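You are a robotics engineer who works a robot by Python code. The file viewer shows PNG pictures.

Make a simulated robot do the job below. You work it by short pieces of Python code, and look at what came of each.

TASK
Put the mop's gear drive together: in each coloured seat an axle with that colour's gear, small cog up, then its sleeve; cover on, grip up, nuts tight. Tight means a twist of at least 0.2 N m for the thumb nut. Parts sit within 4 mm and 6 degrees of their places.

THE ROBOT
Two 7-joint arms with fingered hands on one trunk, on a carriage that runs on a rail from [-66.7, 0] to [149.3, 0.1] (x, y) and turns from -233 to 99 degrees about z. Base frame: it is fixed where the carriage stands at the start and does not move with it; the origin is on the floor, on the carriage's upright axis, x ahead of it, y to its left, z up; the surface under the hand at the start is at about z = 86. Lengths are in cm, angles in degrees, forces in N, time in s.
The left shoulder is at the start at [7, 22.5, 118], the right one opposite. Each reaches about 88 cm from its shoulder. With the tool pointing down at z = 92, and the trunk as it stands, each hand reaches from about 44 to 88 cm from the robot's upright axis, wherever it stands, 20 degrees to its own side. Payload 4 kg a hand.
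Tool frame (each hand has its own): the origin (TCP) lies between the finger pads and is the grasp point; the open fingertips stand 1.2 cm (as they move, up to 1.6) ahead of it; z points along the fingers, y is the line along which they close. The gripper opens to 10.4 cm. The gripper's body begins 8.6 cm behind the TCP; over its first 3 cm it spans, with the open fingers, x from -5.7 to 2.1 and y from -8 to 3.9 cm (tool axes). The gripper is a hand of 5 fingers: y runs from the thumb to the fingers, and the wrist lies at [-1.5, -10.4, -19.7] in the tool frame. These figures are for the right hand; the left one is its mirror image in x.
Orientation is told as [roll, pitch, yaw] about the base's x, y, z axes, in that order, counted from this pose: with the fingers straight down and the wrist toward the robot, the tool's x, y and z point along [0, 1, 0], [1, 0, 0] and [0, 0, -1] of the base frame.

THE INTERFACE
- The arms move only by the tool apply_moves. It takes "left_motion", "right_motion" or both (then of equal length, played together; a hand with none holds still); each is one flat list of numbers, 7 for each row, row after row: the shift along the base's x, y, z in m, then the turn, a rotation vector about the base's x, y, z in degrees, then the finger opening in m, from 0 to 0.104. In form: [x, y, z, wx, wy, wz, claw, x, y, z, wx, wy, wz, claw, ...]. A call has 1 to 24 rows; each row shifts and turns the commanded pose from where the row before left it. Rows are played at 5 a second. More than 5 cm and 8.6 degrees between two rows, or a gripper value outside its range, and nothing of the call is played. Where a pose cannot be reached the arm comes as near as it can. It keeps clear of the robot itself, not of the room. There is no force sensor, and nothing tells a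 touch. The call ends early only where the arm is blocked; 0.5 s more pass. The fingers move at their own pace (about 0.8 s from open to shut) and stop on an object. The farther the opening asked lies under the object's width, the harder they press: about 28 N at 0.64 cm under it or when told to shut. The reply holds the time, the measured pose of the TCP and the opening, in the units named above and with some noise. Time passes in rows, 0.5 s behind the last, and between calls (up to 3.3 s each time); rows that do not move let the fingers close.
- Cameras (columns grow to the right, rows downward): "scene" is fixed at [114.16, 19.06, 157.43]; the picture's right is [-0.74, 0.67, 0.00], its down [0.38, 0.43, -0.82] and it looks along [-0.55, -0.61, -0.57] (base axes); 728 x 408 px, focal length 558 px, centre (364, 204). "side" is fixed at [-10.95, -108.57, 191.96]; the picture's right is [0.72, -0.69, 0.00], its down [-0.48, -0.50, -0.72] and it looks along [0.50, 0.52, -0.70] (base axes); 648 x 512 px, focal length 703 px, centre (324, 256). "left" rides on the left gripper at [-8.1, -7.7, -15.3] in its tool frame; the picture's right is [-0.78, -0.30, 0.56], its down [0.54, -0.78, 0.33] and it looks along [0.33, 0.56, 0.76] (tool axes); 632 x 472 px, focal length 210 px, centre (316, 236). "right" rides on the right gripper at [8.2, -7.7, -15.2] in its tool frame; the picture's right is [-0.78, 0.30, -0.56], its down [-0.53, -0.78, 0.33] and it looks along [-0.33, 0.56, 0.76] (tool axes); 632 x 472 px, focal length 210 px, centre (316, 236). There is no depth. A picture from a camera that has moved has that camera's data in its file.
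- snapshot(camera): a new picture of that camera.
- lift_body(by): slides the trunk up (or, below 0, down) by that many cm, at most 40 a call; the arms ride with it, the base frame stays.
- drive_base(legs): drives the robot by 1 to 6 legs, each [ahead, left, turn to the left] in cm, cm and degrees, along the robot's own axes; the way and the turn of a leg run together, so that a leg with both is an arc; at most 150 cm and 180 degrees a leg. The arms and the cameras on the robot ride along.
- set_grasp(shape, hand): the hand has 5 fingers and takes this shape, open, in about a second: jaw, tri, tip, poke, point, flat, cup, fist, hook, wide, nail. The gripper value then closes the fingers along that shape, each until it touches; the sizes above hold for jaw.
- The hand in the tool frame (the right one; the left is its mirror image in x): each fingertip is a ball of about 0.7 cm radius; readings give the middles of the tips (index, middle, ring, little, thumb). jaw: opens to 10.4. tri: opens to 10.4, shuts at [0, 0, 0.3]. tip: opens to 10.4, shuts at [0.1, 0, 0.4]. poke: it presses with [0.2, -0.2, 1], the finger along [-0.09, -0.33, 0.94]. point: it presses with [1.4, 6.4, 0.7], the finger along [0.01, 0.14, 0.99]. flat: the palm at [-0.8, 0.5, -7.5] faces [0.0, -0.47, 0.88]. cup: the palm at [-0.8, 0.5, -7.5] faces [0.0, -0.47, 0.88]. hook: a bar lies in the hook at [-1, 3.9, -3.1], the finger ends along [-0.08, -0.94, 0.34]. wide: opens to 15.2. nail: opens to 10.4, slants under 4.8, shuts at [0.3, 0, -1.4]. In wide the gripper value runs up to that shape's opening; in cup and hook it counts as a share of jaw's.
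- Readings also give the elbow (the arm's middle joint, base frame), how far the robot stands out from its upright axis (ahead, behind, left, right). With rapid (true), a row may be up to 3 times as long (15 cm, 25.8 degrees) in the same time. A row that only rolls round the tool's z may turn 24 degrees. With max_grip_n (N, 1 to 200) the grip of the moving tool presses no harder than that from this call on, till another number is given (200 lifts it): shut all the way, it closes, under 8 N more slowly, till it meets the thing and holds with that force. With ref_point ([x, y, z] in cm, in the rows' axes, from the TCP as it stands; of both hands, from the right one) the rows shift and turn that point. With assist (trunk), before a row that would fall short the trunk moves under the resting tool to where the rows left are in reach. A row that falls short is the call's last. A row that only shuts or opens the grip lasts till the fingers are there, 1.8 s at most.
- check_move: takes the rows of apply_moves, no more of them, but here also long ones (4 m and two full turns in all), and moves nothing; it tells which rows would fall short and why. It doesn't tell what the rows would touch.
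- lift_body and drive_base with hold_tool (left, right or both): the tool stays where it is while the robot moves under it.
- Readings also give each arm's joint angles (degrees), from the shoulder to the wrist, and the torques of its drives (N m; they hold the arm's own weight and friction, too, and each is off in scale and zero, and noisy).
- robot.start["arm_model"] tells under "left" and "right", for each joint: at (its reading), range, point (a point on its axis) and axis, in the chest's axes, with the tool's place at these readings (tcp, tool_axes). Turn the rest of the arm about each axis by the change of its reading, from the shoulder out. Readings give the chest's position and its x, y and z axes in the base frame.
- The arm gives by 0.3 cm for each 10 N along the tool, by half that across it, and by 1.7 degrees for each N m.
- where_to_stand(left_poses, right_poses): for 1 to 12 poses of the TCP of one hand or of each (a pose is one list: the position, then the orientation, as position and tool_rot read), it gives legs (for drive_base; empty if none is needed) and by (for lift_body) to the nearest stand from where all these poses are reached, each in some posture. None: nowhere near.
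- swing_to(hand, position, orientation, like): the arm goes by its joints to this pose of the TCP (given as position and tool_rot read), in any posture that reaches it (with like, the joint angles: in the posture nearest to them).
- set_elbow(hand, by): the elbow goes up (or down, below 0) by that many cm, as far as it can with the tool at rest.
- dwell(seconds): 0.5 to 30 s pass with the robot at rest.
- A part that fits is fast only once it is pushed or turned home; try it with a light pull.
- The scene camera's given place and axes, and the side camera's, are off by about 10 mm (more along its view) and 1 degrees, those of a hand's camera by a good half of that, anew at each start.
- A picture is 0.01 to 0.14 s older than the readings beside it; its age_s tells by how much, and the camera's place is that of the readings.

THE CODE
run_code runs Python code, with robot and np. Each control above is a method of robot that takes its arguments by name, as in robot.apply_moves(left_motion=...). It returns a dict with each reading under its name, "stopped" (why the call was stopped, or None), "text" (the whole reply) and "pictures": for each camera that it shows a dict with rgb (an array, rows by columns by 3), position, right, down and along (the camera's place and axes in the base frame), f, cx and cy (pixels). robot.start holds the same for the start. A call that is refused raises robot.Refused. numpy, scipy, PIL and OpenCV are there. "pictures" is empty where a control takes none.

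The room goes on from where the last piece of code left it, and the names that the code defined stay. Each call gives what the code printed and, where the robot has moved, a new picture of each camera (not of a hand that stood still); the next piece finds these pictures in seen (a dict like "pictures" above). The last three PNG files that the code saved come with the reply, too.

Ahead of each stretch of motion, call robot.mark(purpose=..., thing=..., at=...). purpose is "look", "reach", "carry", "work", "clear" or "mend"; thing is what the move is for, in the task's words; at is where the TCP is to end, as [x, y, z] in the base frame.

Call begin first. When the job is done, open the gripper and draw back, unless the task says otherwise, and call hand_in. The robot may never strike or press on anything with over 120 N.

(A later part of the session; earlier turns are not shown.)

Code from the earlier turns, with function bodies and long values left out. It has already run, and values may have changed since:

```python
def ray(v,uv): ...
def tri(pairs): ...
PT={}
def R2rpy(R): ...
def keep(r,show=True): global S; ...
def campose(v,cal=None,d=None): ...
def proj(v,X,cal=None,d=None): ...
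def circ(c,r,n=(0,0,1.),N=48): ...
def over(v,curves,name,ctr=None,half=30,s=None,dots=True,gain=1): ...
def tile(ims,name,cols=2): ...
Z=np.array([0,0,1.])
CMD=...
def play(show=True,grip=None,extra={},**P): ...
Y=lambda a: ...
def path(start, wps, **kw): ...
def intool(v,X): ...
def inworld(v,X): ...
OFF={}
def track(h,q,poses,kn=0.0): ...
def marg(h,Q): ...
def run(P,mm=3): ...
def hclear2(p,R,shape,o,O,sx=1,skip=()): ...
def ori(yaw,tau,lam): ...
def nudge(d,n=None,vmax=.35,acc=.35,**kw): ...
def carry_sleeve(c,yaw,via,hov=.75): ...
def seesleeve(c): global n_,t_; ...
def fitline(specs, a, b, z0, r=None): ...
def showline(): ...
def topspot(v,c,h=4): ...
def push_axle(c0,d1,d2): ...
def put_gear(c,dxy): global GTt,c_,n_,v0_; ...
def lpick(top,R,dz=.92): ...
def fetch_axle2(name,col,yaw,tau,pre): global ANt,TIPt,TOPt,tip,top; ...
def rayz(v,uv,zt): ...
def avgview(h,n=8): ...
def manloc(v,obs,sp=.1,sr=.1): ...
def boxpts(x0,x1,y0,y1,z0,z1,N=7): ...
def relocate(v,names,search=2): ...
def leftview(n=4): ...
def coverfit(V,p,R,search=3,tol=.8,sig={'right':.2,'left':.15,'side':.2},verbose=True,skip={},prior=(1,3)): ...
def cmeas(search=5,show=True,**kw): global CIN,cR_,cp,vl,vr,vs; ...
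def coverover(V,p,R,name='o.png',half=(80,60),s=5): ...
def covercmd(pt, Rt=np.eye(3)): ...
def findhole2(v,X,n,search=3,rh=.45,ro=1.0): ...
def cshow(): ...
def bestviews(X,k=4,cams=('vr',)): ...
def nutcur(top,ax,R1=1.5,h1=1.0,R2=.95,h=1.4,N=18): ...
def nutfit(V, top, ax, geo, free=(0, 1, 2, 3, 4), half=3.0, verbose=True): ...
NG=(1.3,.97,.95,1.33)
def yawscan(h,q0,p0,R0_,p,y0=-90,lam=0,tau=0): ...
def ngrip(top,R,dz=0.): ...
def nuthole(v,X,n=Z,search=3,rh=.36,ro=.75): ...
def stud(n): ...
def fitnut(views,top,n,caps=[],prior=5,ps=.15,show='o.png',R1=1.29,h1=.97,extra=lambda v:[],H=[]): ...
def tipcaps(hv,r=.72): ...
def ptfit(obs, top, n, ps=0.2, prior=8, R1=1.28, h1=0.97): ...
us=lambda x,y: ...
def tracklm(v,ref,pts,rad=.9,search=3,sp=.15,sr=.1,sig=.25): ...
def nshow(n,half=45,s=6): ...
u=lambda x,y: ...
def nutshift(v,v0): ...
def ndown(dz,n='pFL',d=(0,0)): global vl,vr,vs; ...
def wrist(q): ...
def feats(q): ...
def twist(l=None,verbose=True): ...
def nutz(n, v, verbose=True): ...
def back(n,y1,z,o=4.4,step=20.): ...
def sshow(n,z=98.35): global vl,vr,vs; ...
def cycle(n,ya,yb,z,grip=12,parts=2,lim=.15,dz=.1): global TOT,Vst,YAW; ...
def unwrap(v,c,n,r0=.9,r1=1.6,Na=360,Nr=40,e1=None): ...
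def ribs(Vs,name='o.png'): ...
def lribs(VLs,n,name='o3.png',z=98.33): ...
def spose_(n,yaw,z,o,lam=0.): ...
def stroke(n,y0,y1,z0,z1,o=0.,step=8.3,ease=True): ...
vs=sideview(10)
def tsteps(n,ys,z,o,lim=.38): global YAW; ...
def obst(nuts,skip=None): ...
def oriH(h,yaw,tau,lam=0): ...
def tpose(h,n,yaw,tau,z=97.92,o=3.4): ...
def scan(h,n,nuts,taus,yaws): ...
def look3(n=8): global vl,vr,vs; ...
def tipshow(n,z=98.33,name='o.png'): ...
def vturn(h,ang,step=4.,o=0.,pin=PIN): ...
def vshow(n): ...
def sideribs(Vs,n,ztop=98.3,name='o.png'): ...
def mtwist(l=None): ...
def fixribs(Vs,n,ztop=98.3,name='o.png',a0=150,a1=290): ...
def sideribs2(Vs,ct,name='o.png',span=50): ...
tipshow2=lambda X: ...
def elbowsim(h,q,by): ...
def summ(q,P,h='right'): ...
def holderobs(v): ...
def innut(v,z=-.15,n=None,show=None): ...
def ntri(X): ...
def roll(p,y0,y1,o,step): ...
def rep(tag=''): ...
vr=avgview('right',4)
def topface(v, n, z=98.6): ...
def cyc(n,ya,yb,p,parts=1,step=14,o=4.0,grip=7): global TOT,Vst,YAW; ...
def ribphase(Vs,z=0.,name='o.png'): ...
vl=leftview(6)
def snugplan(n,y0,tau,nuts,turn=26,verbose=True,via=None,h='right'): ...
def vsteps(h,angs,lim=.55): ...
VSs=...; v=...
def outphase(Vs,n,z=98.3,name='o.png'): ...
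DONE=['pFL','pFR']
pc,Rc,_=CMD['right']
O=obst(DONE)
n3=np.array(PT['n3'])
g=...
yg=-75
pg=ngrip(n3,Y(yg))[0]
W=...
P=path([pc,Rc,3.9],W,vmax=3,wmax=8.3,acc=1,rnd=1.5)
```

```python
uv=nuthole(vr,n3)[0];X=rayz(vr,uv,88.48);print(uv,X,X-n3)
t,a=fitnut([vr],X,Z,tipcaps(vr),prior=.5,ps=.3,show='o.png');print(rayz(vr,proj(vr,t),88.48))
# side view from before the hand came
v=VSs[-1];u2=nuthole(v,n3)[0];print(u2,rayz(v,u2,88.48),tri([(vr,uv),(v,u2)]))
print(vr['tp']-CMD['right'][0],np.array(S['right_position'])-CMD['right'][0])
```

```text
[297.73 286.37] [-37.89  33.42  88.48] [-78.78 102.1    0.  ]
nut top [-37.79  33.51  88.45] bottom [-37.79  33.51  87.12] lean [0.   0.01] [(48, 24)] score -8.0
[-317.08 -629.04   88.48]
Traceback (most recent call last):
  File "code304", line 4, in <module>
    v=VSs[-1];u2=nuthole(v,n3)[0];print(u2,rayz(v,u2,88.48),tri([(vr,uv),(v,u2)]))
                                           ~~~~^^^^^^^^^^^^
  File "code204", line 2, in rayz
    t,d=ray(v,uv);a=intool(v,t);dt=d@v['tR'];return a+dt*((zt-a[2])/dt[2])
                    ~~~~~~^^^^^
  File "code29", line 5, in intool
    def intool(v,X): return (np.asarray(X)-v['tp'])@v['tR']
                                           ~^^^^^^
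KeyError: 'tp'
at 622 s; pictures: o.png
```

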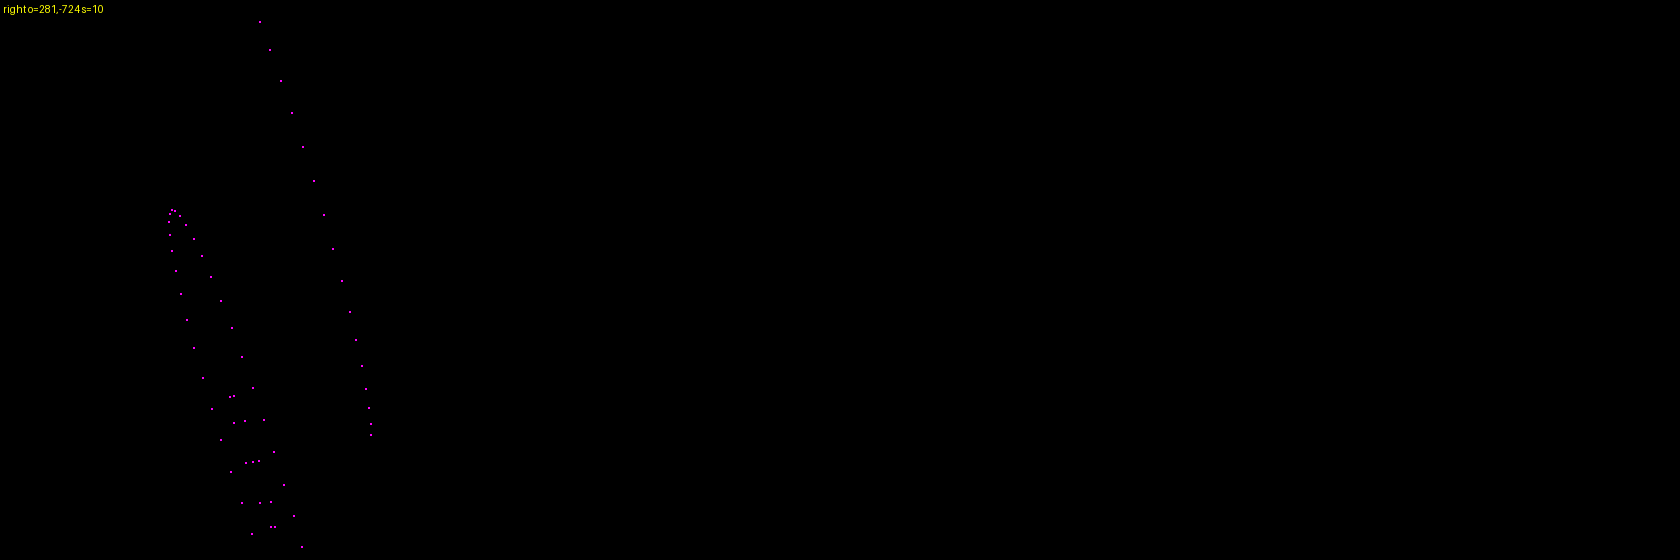

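```python
def rayw(v,uv,z):
    t,d=ray(v,uv);return t+d*((z-t[2])/d[2])
X=rayw(vr,uv,88.48);print(uv,X,X-n3)
t,a=fitnut([vr],X,Z,tipcaps(vr),prior=.5,ps=.3,show='o.png');print(rayw(vr,proj(vr,t),88.48))
v=VSs[-1];u2=nuthole(v,n3)[0];print(u2,rayw(v,u2,88.48),tri([(vr,uv),(v,u2)]))
print(vr['tp']-CMD['right'][0],np.array(S['right_position'])-CMD['right'][0])
print(intool(vr,X),intool(vr,t))
```

```text
[297.73 286.37] [ 40.79 -68.69  88.48] [-0.1 -0.   0. ]
nut top [ 40.71 -68.82  88.35] bottom [ 40.7  -68.82  87.02] lean [0.08 0.04] [(48, 22)] score -82.3
[ 40.75 -68.76  88.48]
[375.  427.5] [ 40.87 -68.68  88.48] [ 40.82 -68.68  88.53]
[-0.32 -0.07  0.21] [-0.28  0.02  0.23]
[ 0.14 -0.01  2.42] [0.02 0.1  2.55]
at 622 s; pictures: o.png
```

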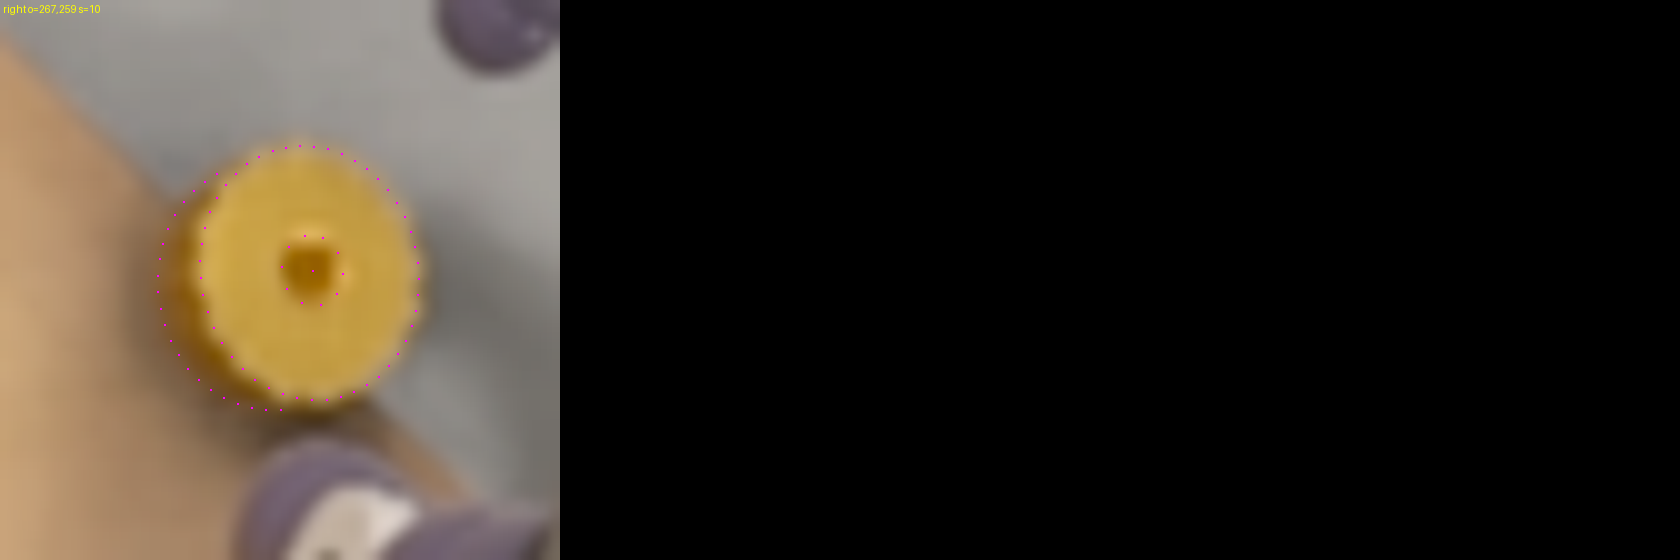

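```python
n3=np.array([40.79,-68.70,88.48]);tgt=n3-vr['tR']@np.array([.03,.03,-.12]);d=tgt-vr['tp'];print(d)
robot.mark(purpose="reach",thing="thumb nut",at=tgt.round(1).tolist())
nudge(d,vmax=1.0,acc=.6)
look3();uv=nuthole(vr,n3)[0];X=rayw(vr,uv,88.48);print(uv,X,intool(vr,X))
T=np.array(S['right_fingertips'])[[0,4]]
tile([over(v,nutcur(X,Z,*NG)[:2]+[circ(c,.65,c-campose(v)[1],12) for c in inworld(vr,T)],None,half=40,s=7,gain=1.2) for v in (vr,vs)],'o.png',cols=2)
```

```text
[ 0.1   0.05 -2.54]
t 622.7 right pos [ 40.76 -68.9   88.35] err [-0.32 -0.29  0.2 ] rot [0.2, -0.3, -75.3] rerr [-0.24 -0.27 -0.3 ] open 4.03 
  tips [[0.03, 2.72, 0.46], [-0.88, -0.37, -4.72], [-2.56, -0.69, -5.45], [-3.51, -0.82, -6.19], [0.01, -2.81, 0.32]] 
  q [50.7, 38.1, -62.8, 45.2, 79.6, -33.6, -18.5] tau [19.32, 7.25, 4.06, 1.88, 0.3, 0.51, 0.12]
tool [ 40.9  -68.73  88.32] [  0.04  -0.17 -75.26]
[311.76 283.3 ] [ 40.93 -68.63  88.48] [ 0.06 -0.08 -0.16]
at 623 s; pictures: scene, right, side, o.png
```

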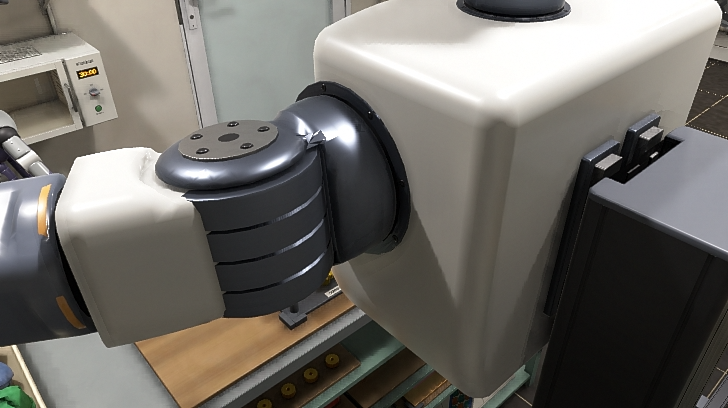

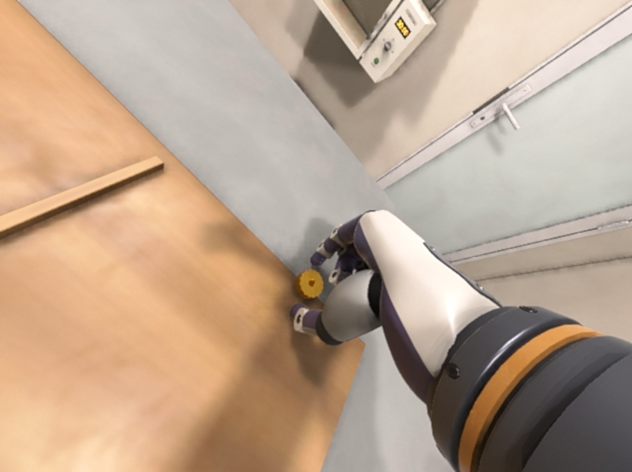

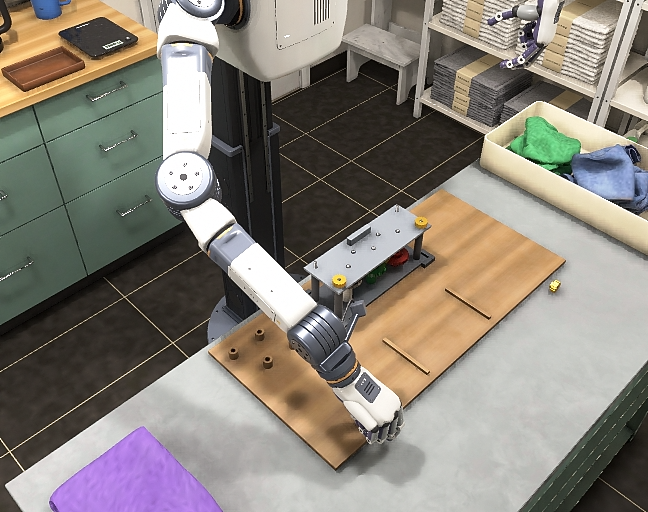

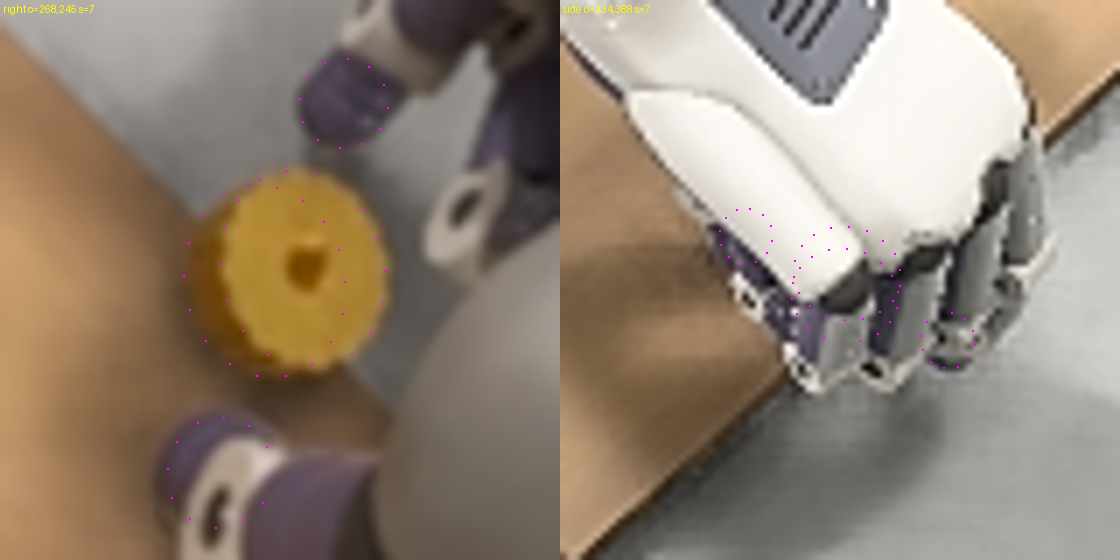

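```python
pc,Rc,_=CMD['right'];play(right=[(pc,Rc,0.)],grip=6)
look3();X,uvh=innut(vr,show='o.png');print(X,uvh,nuthole(vr,inworld(vr,X)))
```

```text
t 624.1 right pos [ 40.78 -68.87  88.33] err [-0.3  -0.26  0.18] rot [0.1, -0.2, -75.3] rerr [-0.17 -0.15 -0.3 ] open 2.21 
  tips [[0.14, 1.59, 0.42], [-0.96, -0.37, -4.98], [-2.56, -0.71, -5.89], [-3.65, -0.87, -6.38], [0.01, -1.95, 0.3]] 
  q [50.7, 38.1, -62.9, 45.4, 79.5, -33.7, -18.3] tau [18.5, 7.5, 4.21, 2.19, 0.33, 0.6, 0.13]
tool [ 40.91 -68.7   88.3 ] [  0.03  -0.13 -75.25]
nut top [ 40.82 -68.68  88.32] bottom [ 40.82 -68.68  86.99] lean [0.01 0.15] [(30, 19)] score -54.0
[-0.02 -0.1  -0.15] [312.28 283.88] (array([311.62, 284.64]), 36)
at 624 s; pictures: scene, right, side, o.png
```

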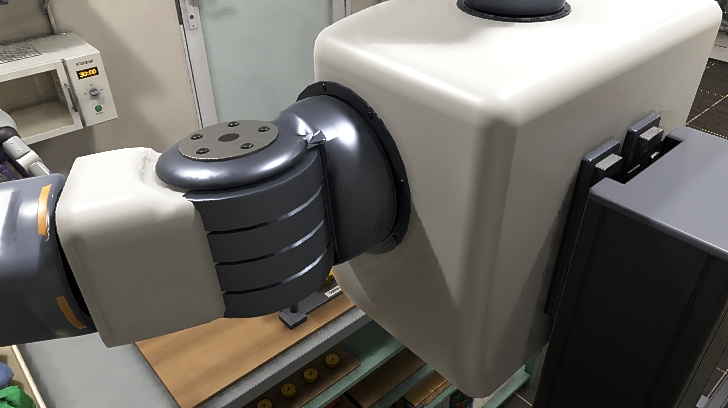

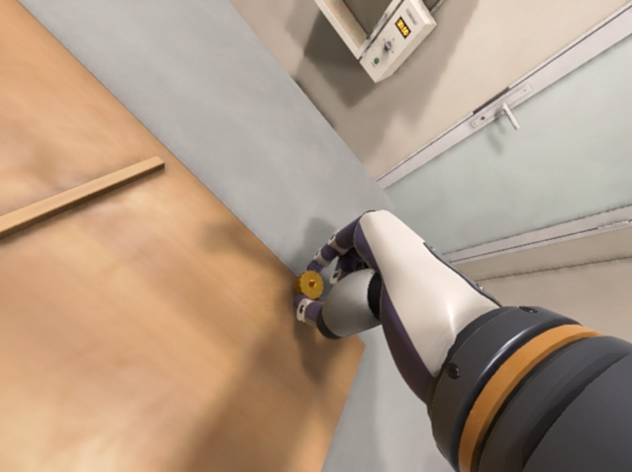

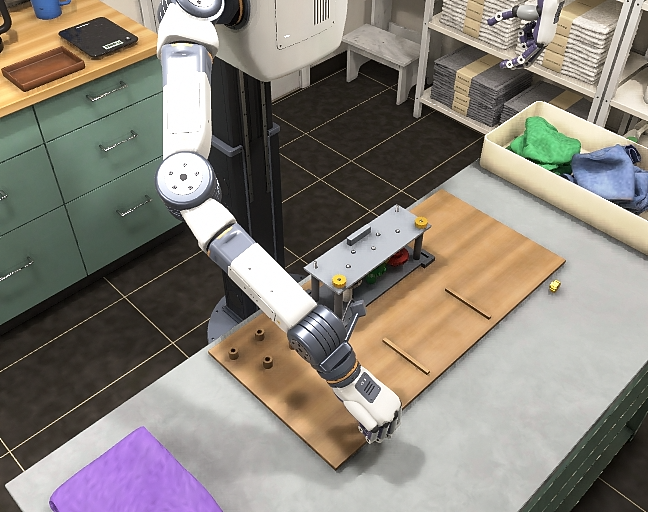

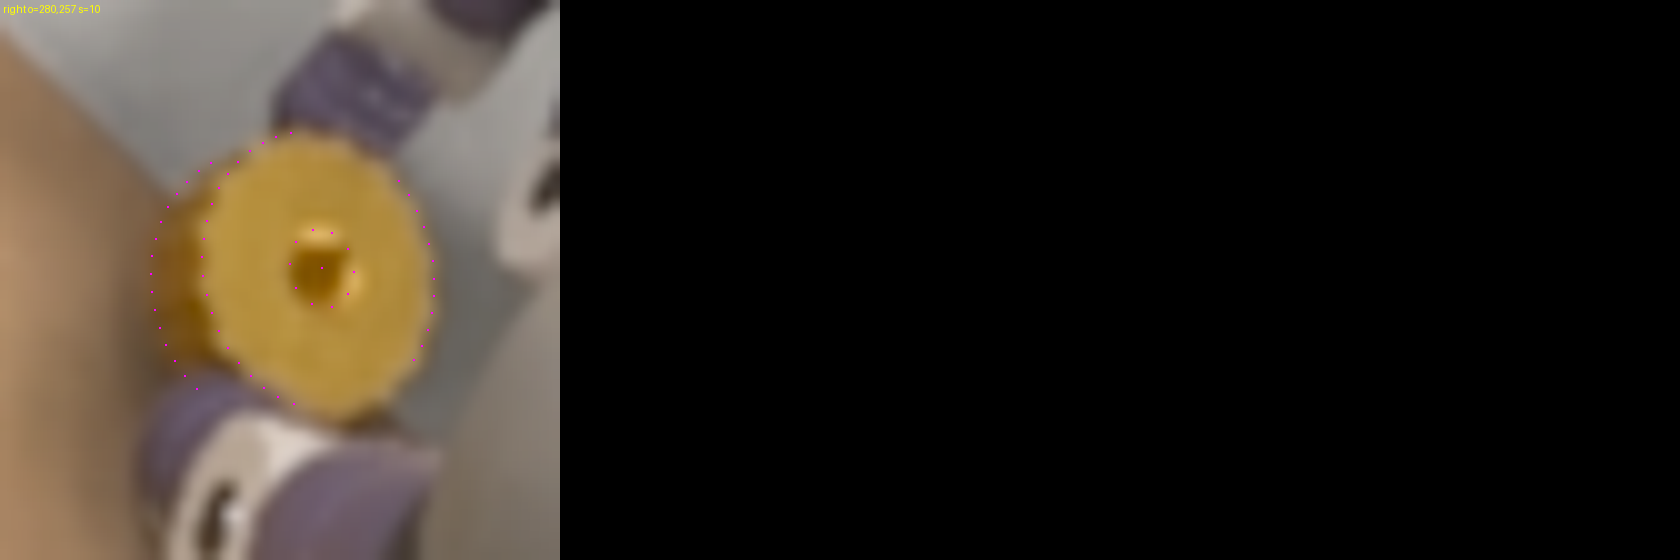

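```python
v0=vr;NT=np.array([.02,-.14,-.15]);NAXt=vr['tR'].T@Z;print(NAXt)
OFF['right']=(np.array([-.12,-.05,.25]),OFF['right'][1])
pc,Rc,_=CMD['right'];O=obst(DONE)
for yh in (95,100,105):
  for mid,ym in (((47,-58,99),-40),((48,-55,102),-30),((50,-56,103),-30)):
    ph=np.array([*PT['pNR'][:2],102.23])-Y(yh)@NT-OFF['right'][0]
    W=[(pc+[0,0,3],Rc,None),(np.array(mid,float),Y(ym),None),(ph+[-1,-3,1.5],Y(45),None),(ph,Y(yh),None)]
    P=path(CMD['right'],W,vmax=3,wmax=8.4,acc=.8,rnd=2)
    s,Q=summ(S['right_joint angles'],P)
    print(yh,mid,len(P),s,min(hclear2(p,R,'tip',2.6,O,1)[:2] for p,R,o in P[3:]))
```

```text
[ 0.  0. -1.]
95 (47, -58, 99) 26 marg 3 min|j6| 34 end [  58.   45.  -74.   99.   95. -112. -129.] arm 10.4 maxstep 9 (2.35, 'pFRn')
95 (48, -55, 102) 26 marg 3 min|j6| 34 end [  58.   45.  -73.   99.   95. -112. -129.] arm 10.4 maxstep 8 (2.72, 'pNRs')
95 (50, -56, 103) 26 marg 4 min|j6| 34 end [  59.   45.  -74.   99.   95. -111. -129.] arm 10.4 maxstep 8 (2.72, 'pNRs')
100 (47, -58, 99) 26 marg 2 min|j6| 34 end [  59.   45.  -75.  100.   94. -113. -132.] arm 10.4 maxstep 9 (2.34, 'pFRn')
100 (48, -55, 102) 27 marg 2 min|j6| 34 end [  59.   45.  -74.  100.   94. -113. -132.] arm 10.4 maxstep 7 (2.72, 'pNRs')
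100 (50, -56, 103) 27 marg 2 min|j6| 34 end [  59.   45.  -75.  100.   94. -113. -132.] arm 10.4 maxstep 8 (2.72, 'pNRs')
105 (47, -58, 99) 27 marg 0 min|j6| 34 end [  59.   44.  -76.  100.   92. -115. -136.] arm 10.4 maxstep 9 (2.33, 'pFRn')
105 (48, -55, 102) 27 marg 0 min|j6| 34 end [  59.   44.  -76.  100.   92. -115. -136.] arm 10.4 maxstep 8 (2.73, 'pNRs')
105 (50, -56, 103) 27 marg 1 min|j6| 34 end [  60.   44.  -76.  100.   92. -114. -136.] arm 10.4 maxstep 8 (2.73, 'pNRs')
at 624 s; pictures: none, as the robot has not moved
```

```python
yh=88;ph=np.array([*PT['pNR'][:2],101.9])-Y(yh)@NT-OFF['right'][0]
W=[(pc+[0,0,3],Rc,None),(np.array([49,-55,102.5]),Y(-30),None),(ph+[-1,-3,1.5],Y(45),None),(ph,Y(yh),None)]
P=path(CMD['right'],W,vmax=3,wmax=8.4,acc=.8,rnd=2)
robot.mark(purpose="carry",thing="thumb nut",at=ph.round(1).tolist())
run(P)
look3();print(nutshift(vr,v0));nshow('pNR')
```

```text
25 [  57.   46.  -73.   98.   97. -109. -125.] marg 6.2 j2 61 clear 10.4 every row is in reach
t 630.0 right pos [ 54.41 -40.06 102.  ] err [-0.22 -0.07  0.5 ] rot [0.6, -0.1, 87.8] rerr [ 0.12  0.6  -0.2 ] open 1.85 
  tips [[-0.03, 1.68, 0.42], [-0.77, -0.25, -5.78], [-2.5, -0.53, -6.4], [-3.54, -0.64, -7.0], [0.01, -1.95, 0.3]] 
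  q [64.1, 47.4, -81.2, 98.2, 101.0, -104.9, -124.7] tau [15.52, 2.94, 5.89, 0.69, 0.65, -0.46, 0.08]
tool [ 54.53 -40.11 101.75] [ 0.39 -0.11 87.69]
[ 0.5 -0.1]
at 630 s; pictures: scene, right, side, o.png
```

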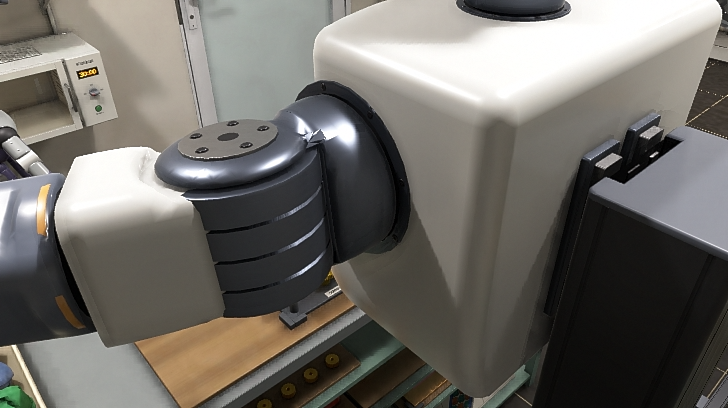

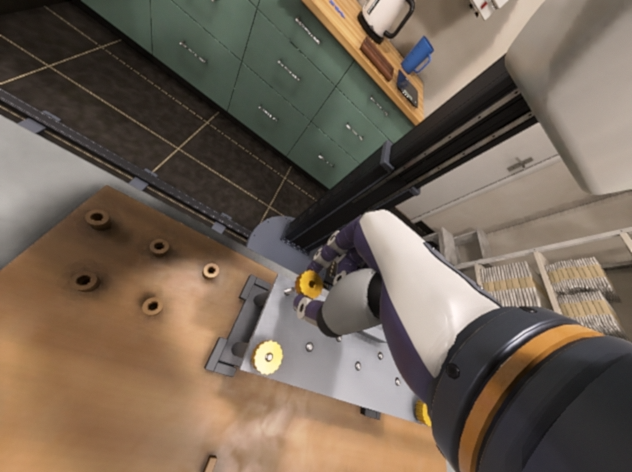

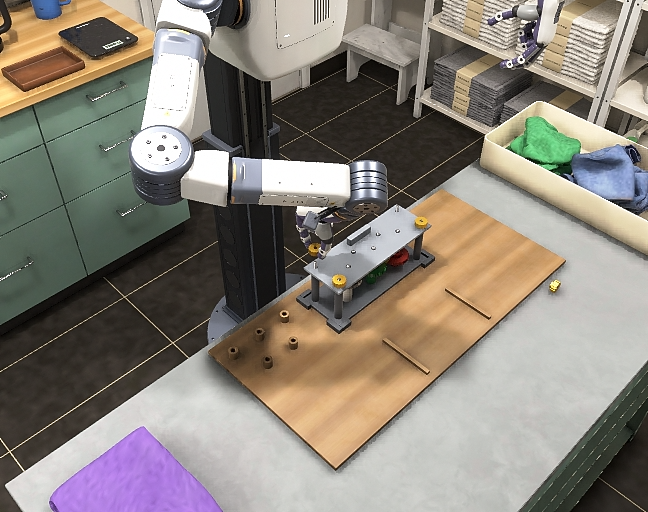

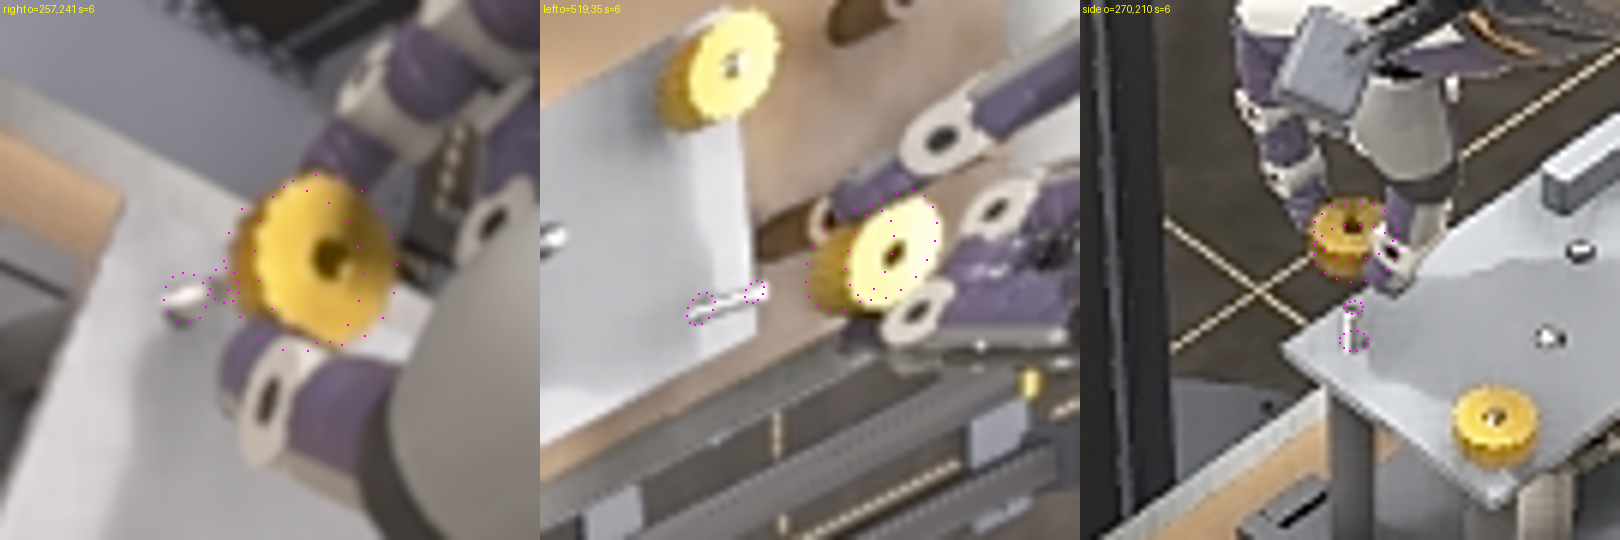

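```python
look3(10)
ob=holderobs(vr);print(len(ob));manloc(vr,ob)
top=inworld(vr,NT);print('from hand',top,innut(vr))
T3=ntri(top)
t,a=fitnut([vr,vl,vs],T3,Z,tipcaps(vr),prior=5,ps=.15,show='o.png')
print('pFR via ntri');ntri(np.array([54.45,-46.57,98.4]))
tile([over(v,stud('pNR'),None,half=14,s=20,gain=1.0) for v in (vr,vl,vs)],'p.png',cols=3)
```

```text
tool [ 54.53 -40.11 101.75] [ 0.39 -0.11 87.69]
5
[[-0.14, 0.06], [0.54, 0.12], [-0.08, -0.1], [0.11, -0.15], [-0.2, -0.15]] d [ 0.05 -0.11  0.03  0.04  0.03  0.04] tool [ 54.53 -39.99 101.79] [ 0.4  -0.16 87.67] off [-0.1   0.01  0.29]
nut top [ 54.69 -39.94 101.65] bottom [ 54.68 -39.93 100.32] lean [ 0.34 -0.21] [(31, 18)] score -64.0
from hand [ 54.5  -40.12 101.94] (array([-0.  , -0.08, -0.15]), array([312.24, 283.61]))
hole [578.07  77.48] [315.5  247.59] -> [ 54.55 -40.04 101.97] res [-0.13 -0.09] [-0.1  -0.09]
nut top [ 54.53 -40.09 102.02] bottom [ 54.53 -40.07 100.69] lean [-0.01 -0.75] [(31, 17), (33, 16), (26, 16)] score -171.7
pFR via ntri
hole [550.93  45.91] [339.37 279.3 ] -> [ 54.44 -46.53  98.34] res [-0.03 -0.02] [-0.03 -0.02]
at 630 s; pictures: o.png, p.png
```

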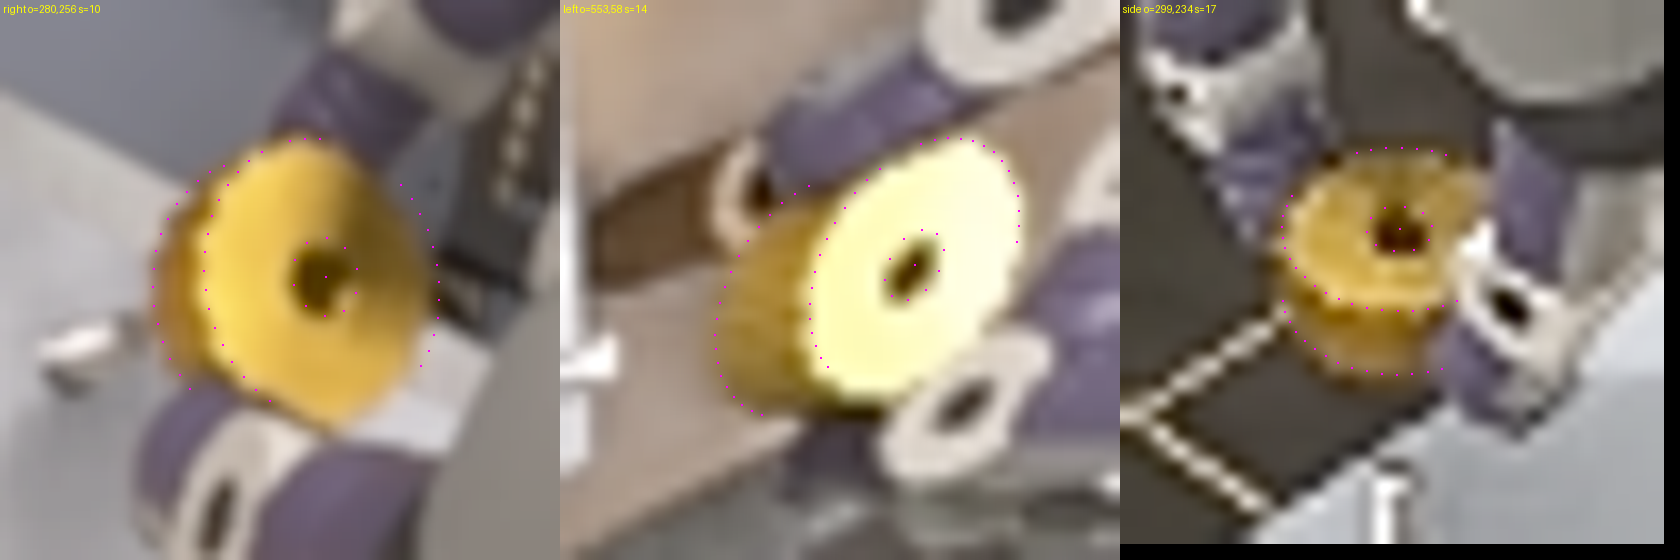

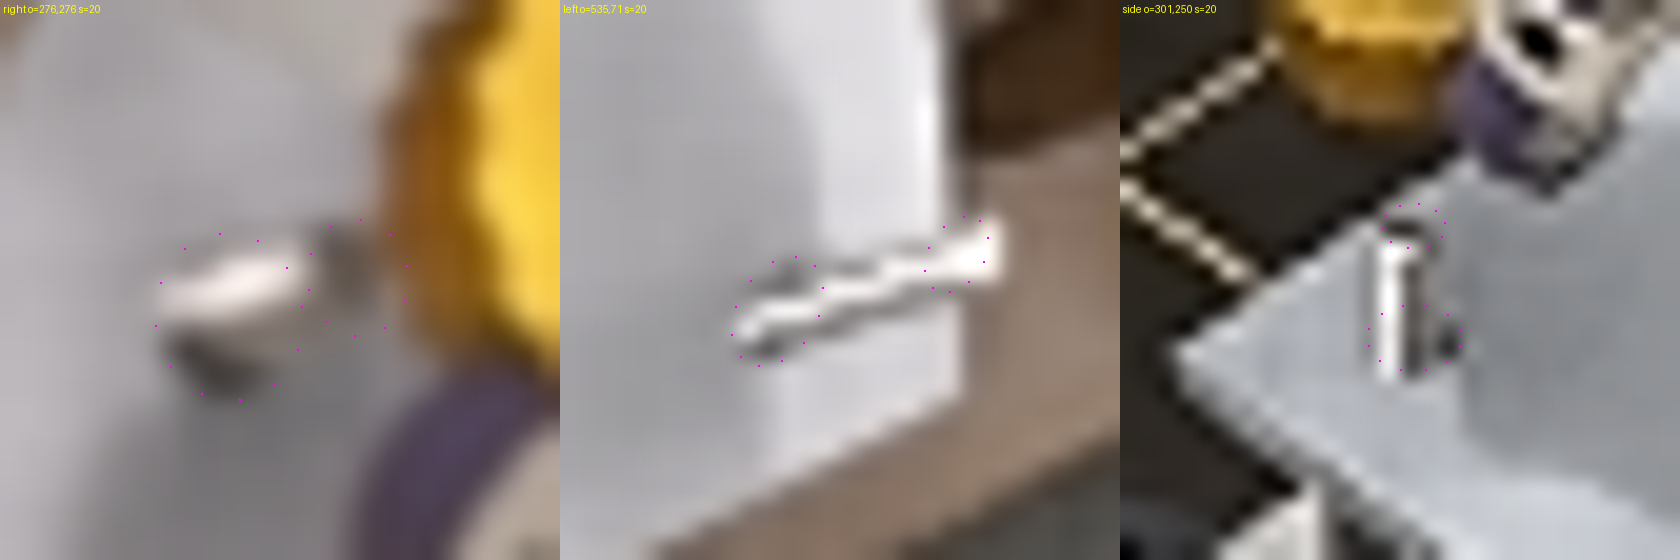

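```python
v1=vr;SN=np.array([54.42,-40.13])
robot.mark(purpose="carry",thing="thumb nut",at=[54.4,-40.1,98.5])
nudge([SN[0]-54.54,SN[1]+40.06,-1.85],vmax=.7,acc=.5)
look3(10);manloc(vr,holderobs(vr));top=inworld(vr,NT);print('from hand',top,nutshift(vr,v1))
T3=ntri(top);t,a=fitnut([vr,vl,vs],T3,Z,tipcaps(vr),prior=5,ps=.15,show='o.png',extra=lambda v:stud('pNR')[:1])
```

```text
t 631.3 right pos [ 54.29 -40.14  99.97] err [-0.22 -0.08  0.32] rot [0.3, 0.1, 87.7] rerr [-0.09  0.3  -0.3 ] open 1.85 
  tips [[-0.03, 1.68, 0.42], [-0.77, -0.25, -5.78], [-2.5, -0.53, -6.4], [-3.54, -0.64, -7.0], [0.01, -1.95, 0.3]] 
  q [62.5, 46.9, -81.7, 96.7, 99.2, -103.2, -126.5] tau [15.33, 4.22, 6.39, 1.52, 0.65, -0.33, 0.09]
tool [ 54.34 -40.31  99.9 ] [ 0.07  0.17 87.62]
[[-0.05, 0.2], [0.39, 0.21], [-0.31, -0.17], [0.12, -0.14], [0.15, -0.32]] d [ 0.13 -0.14  0.11  0.05  0.07  0.04] tool [ 54.42 -40.09  99.95] [ 0.05  0.08 87.59] off [-0.09 -0.02  0.3 ]
from hand [ 54.39 -40.23 100.1 ] [0.  0.1]
hole [565.66  80.64] [315.47 255.57] -> [ 54.41 -40.15 100.09] res [-0.2  -0.14] [-0.17 -0.14]
nut top [ 54.41 -40.2  100.14] bottom [ 54.38 -40.19  98.81] lean [ 1.05 -0.3 ] [(31, 17), (33, 15), (26, 16)] score -177.0
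at 631 s; pictures: scene, right, side, o.png
```

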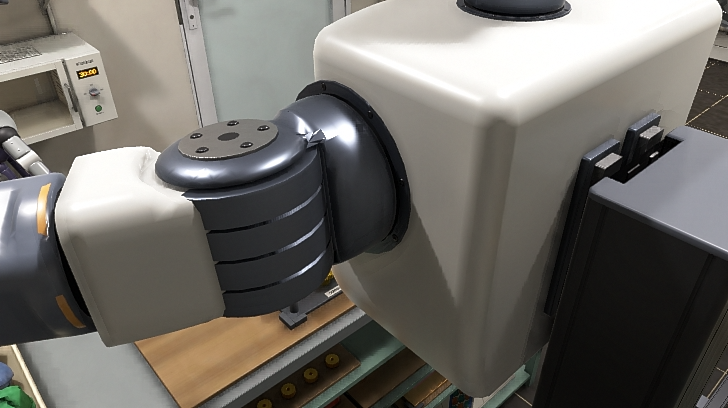

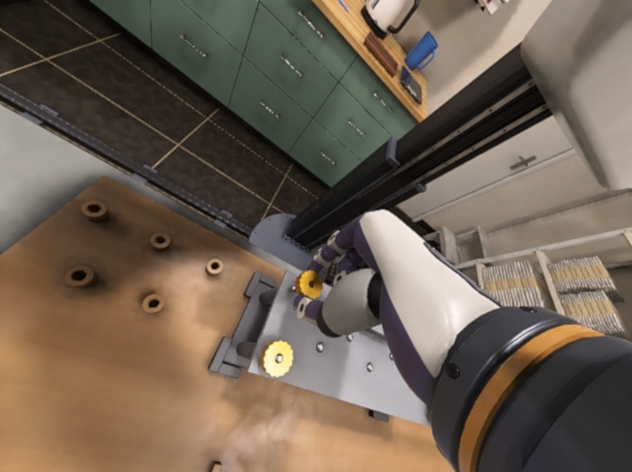

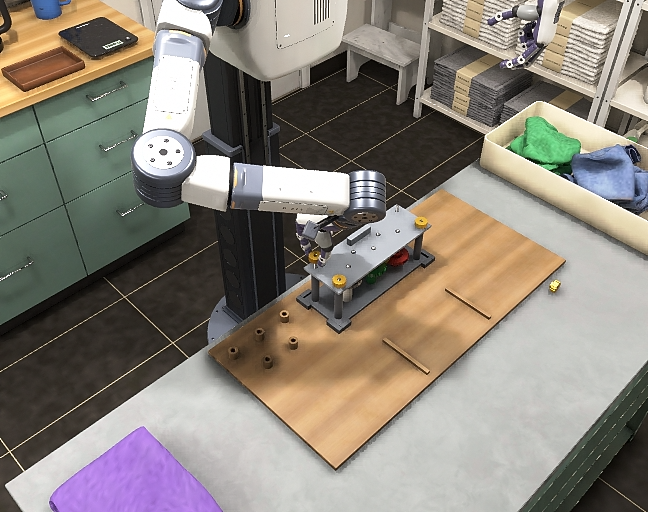

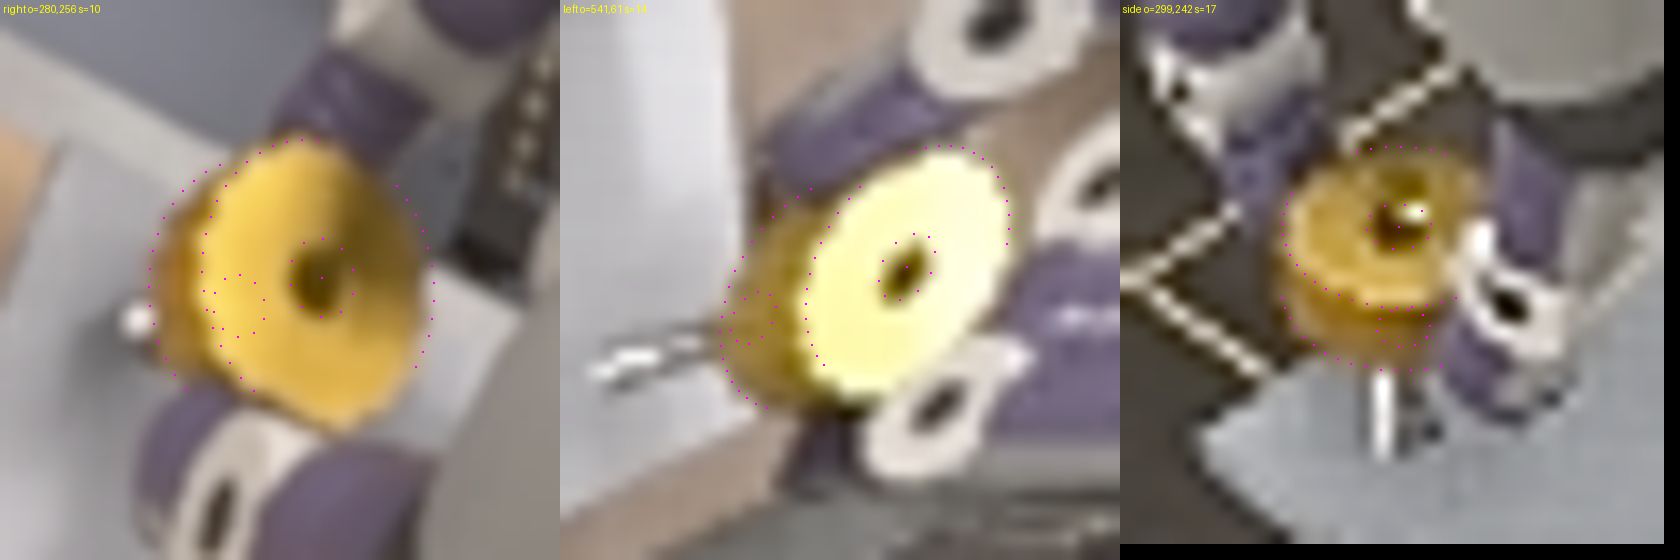

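```python
v2=vr
nudge([.03,.02,-.65],vmax=.3,acc=.3)
look3(10);manloc(vr,holderobs(vr));top=inworld(vr,NT);print('from hand',top,nutshift(vr,v2));twist()
T3=ntri(top);nshow('pNR',half=24,s=11)
```

```text
t 632.3 right pos [ 54.39 -40.19  99.41] err [-0.15 -0.15  0.41] rot [0.3, 0.1, 87.7] rerr [-0.09  0.3  -0.3 ] open 1.85 
  tips [[-0.03, 1.68, 0.42], [-0.77, -0.25, -5.78], [-2.5, -0.53, -6.4], [-3.54, -0.64, -7.0], [0.01, -1.95, 0.3]] 
  q [61.9, 46.7, -81.9, 96.2, 98.6, -102.6, -126.8] tau [15.68, 3.48, 5.96, 0.89, 0.65, -0.36, 0.08]
tool [ 54.47 -40.19  99.25] [-0.07  0.1  87.63]
[[-0.1, 0.18], [0.27, 0.1], [0.01, -0.12], [0.13, -0.15], [-0.16, -0.25]] d [ 0.04 -0.16  0.04  0.04  0.03  0.06] tool [ 54.43 -40.02  99.3 ] [-0.05  0.04 87.6 ] off [-0.11  0.02  0.3 ]
from hand [ 54.41 -40.16  99.45] [-0.2  0. ]
twist -0.01 Nm, side force (tool) [-0.2 -0.1  0.1] d [-0.01  0.04 -0.02]
hole [561.15  82.42] [315.73 257.73] -> [ 54.49 -40.12  99.46] res [-0.27 -0.19] [-0.23 -0.19]
at 632 s; pictures: scene, right, side, o.png
```

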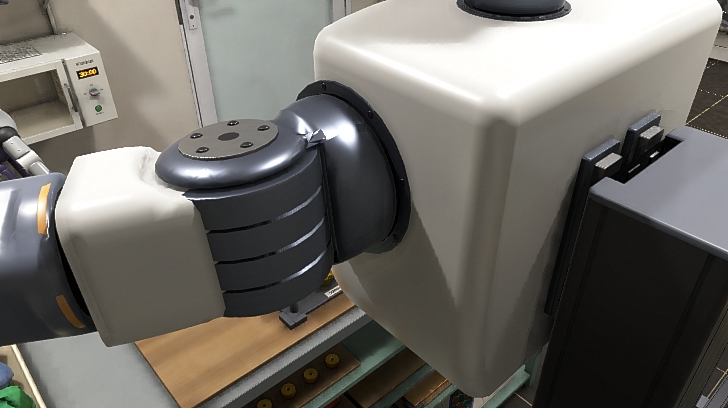

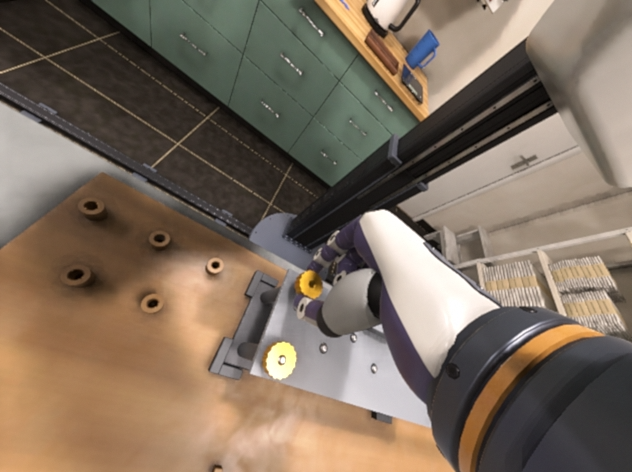

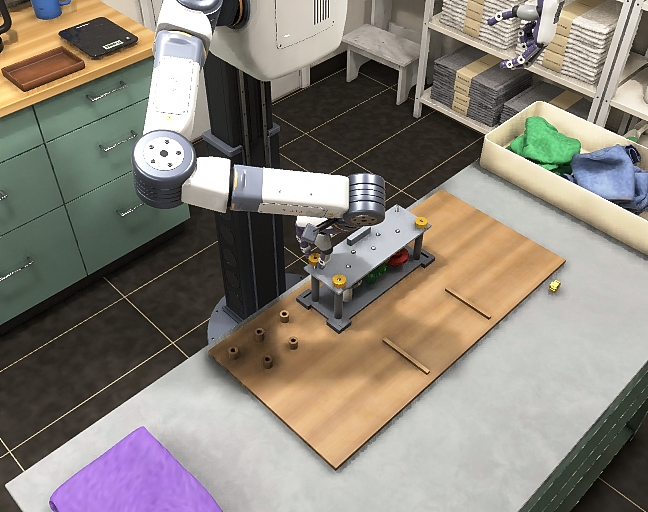

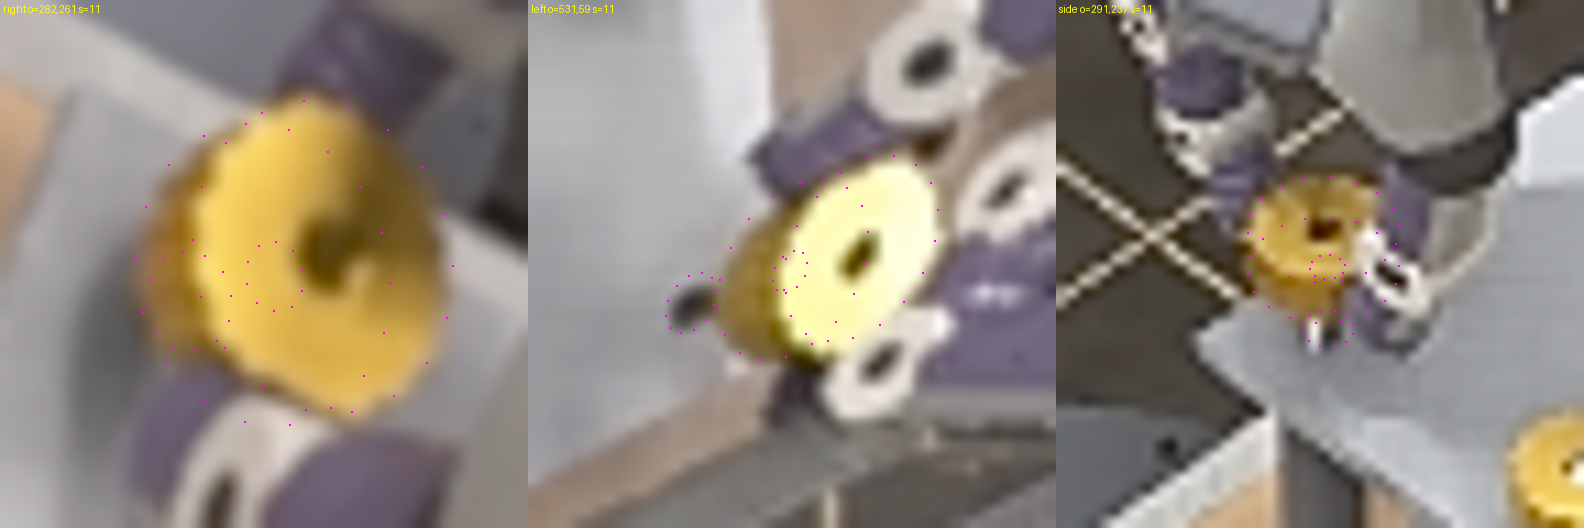

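```python
v3=vr
nudge([0,0,-.78],vmax=.3,acc=.3)
look3(10);manloc(vr,holderobs(vr));top=inworld(vr,NT);print('from hand',top,nutshift(vr,v3));twist()
T3=ntri(top);nshow('pNR',half=24,s=11)
p=CMD['right'][0];Q=track('right',S['right_joint angles'],roll(p,88,-135,0,14));print(p,Q.round()[::2],marg('right',Q))
O2=obst(DONE,'pNR')
print([(y,hclear2(p+OFF['right'][0]-[0,0,.3],Y(y),'tip',3.9,O2,1,skip=(0,1,2,18,19,20))[:2]) for y in range(100,-140,-20)])
```

```text
t 633.4 right pos [ 54.31 -40.18  98.49] err [-0.23 -0.14  0.27] rot [0.3, 0.1, 87.7] rerr [-0.09  0.3  -0.3 ] open 1.85 
  tips [[-0.03, 1.68, 0.42], [-0.77, -0.25, -5.78], [-2.5, -0.53, -6.4], [-3.54, -0.64, -7.0], [0.01, -1.95, 0.3]] 
  q [61.3, 46.3, -82.1, 95.4, 98.0, -102.1, -127.4] tau [14.82, 3.16, 5.31, 0.91, 0.55, -0.2, 0.03]
tool [ 54.38 -40.16  98.59] [-0.04  0.21 87.7 ]
[[-0.29, 0.31], [0.55, 0.13], [0.03, -0.14], [-0.1, -0.05], [0.02, -0.35]] d [ 0.07 -0.09  0.1   0.01  0.06  0.06] tool [ 54.43 -40.01  98.59] [-0.05  0.15 87.64] off [-0.11  0.03  0.37]
from hand [ 54.41 -40.15  98.74] [0.2 0. ]
twist -0.04 Nm, side force (tool) [-0.5 -0.9  0.5] d [-0.11  0.21 -0.07]
hole [557.03  83.51] [315.85 260.53] -> [ 54.46 -40.16  98.78] res [-0.32 -0.24] [-0.29 -0.24]
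[ 54.54 -40.04  98.22] [[  60.   48.  -81.   95.   99.  -99. -123.]
 [  56.   54.  -77.   97.  105.  -86. -105.]
 [  51.   62.  -74.  103.  107.  -70.  -86.]
 [  47.   70.  -74.  111.  101.  -50.  -62.]
 [  44.   75.  -76.  120.   76.  -34.  -19.]
 [  37.   75.  -72.  128.   35.  -40.   39.]
 [  30.   69.  -68.  133.   16.  -64.   72.]
 [  28.   58.  -65.  134.   11.  -91.   93.]
 [  27.   49.  -62.  130.   11. -108.  107.]] 6.639495847563111
[(100, (1.14, 'pFRn')), (80, (1.15, 'cover')), (60, (1.15, 'cover')), (40, (0.94, 'cover')), (20, (0.83, 'cover')), (0, (0.83, 'cover')), (-20, (0.83, 'cover')), (-40, (0.83, 'cover')), (-60, (0.83, 'cover')), (-80, (0.83, 'cover')), (-100, (0.83, 'cover')), (-120, (0.83, 'cover'))]
at 633 s; pictures: scene, right, side, o.png
```

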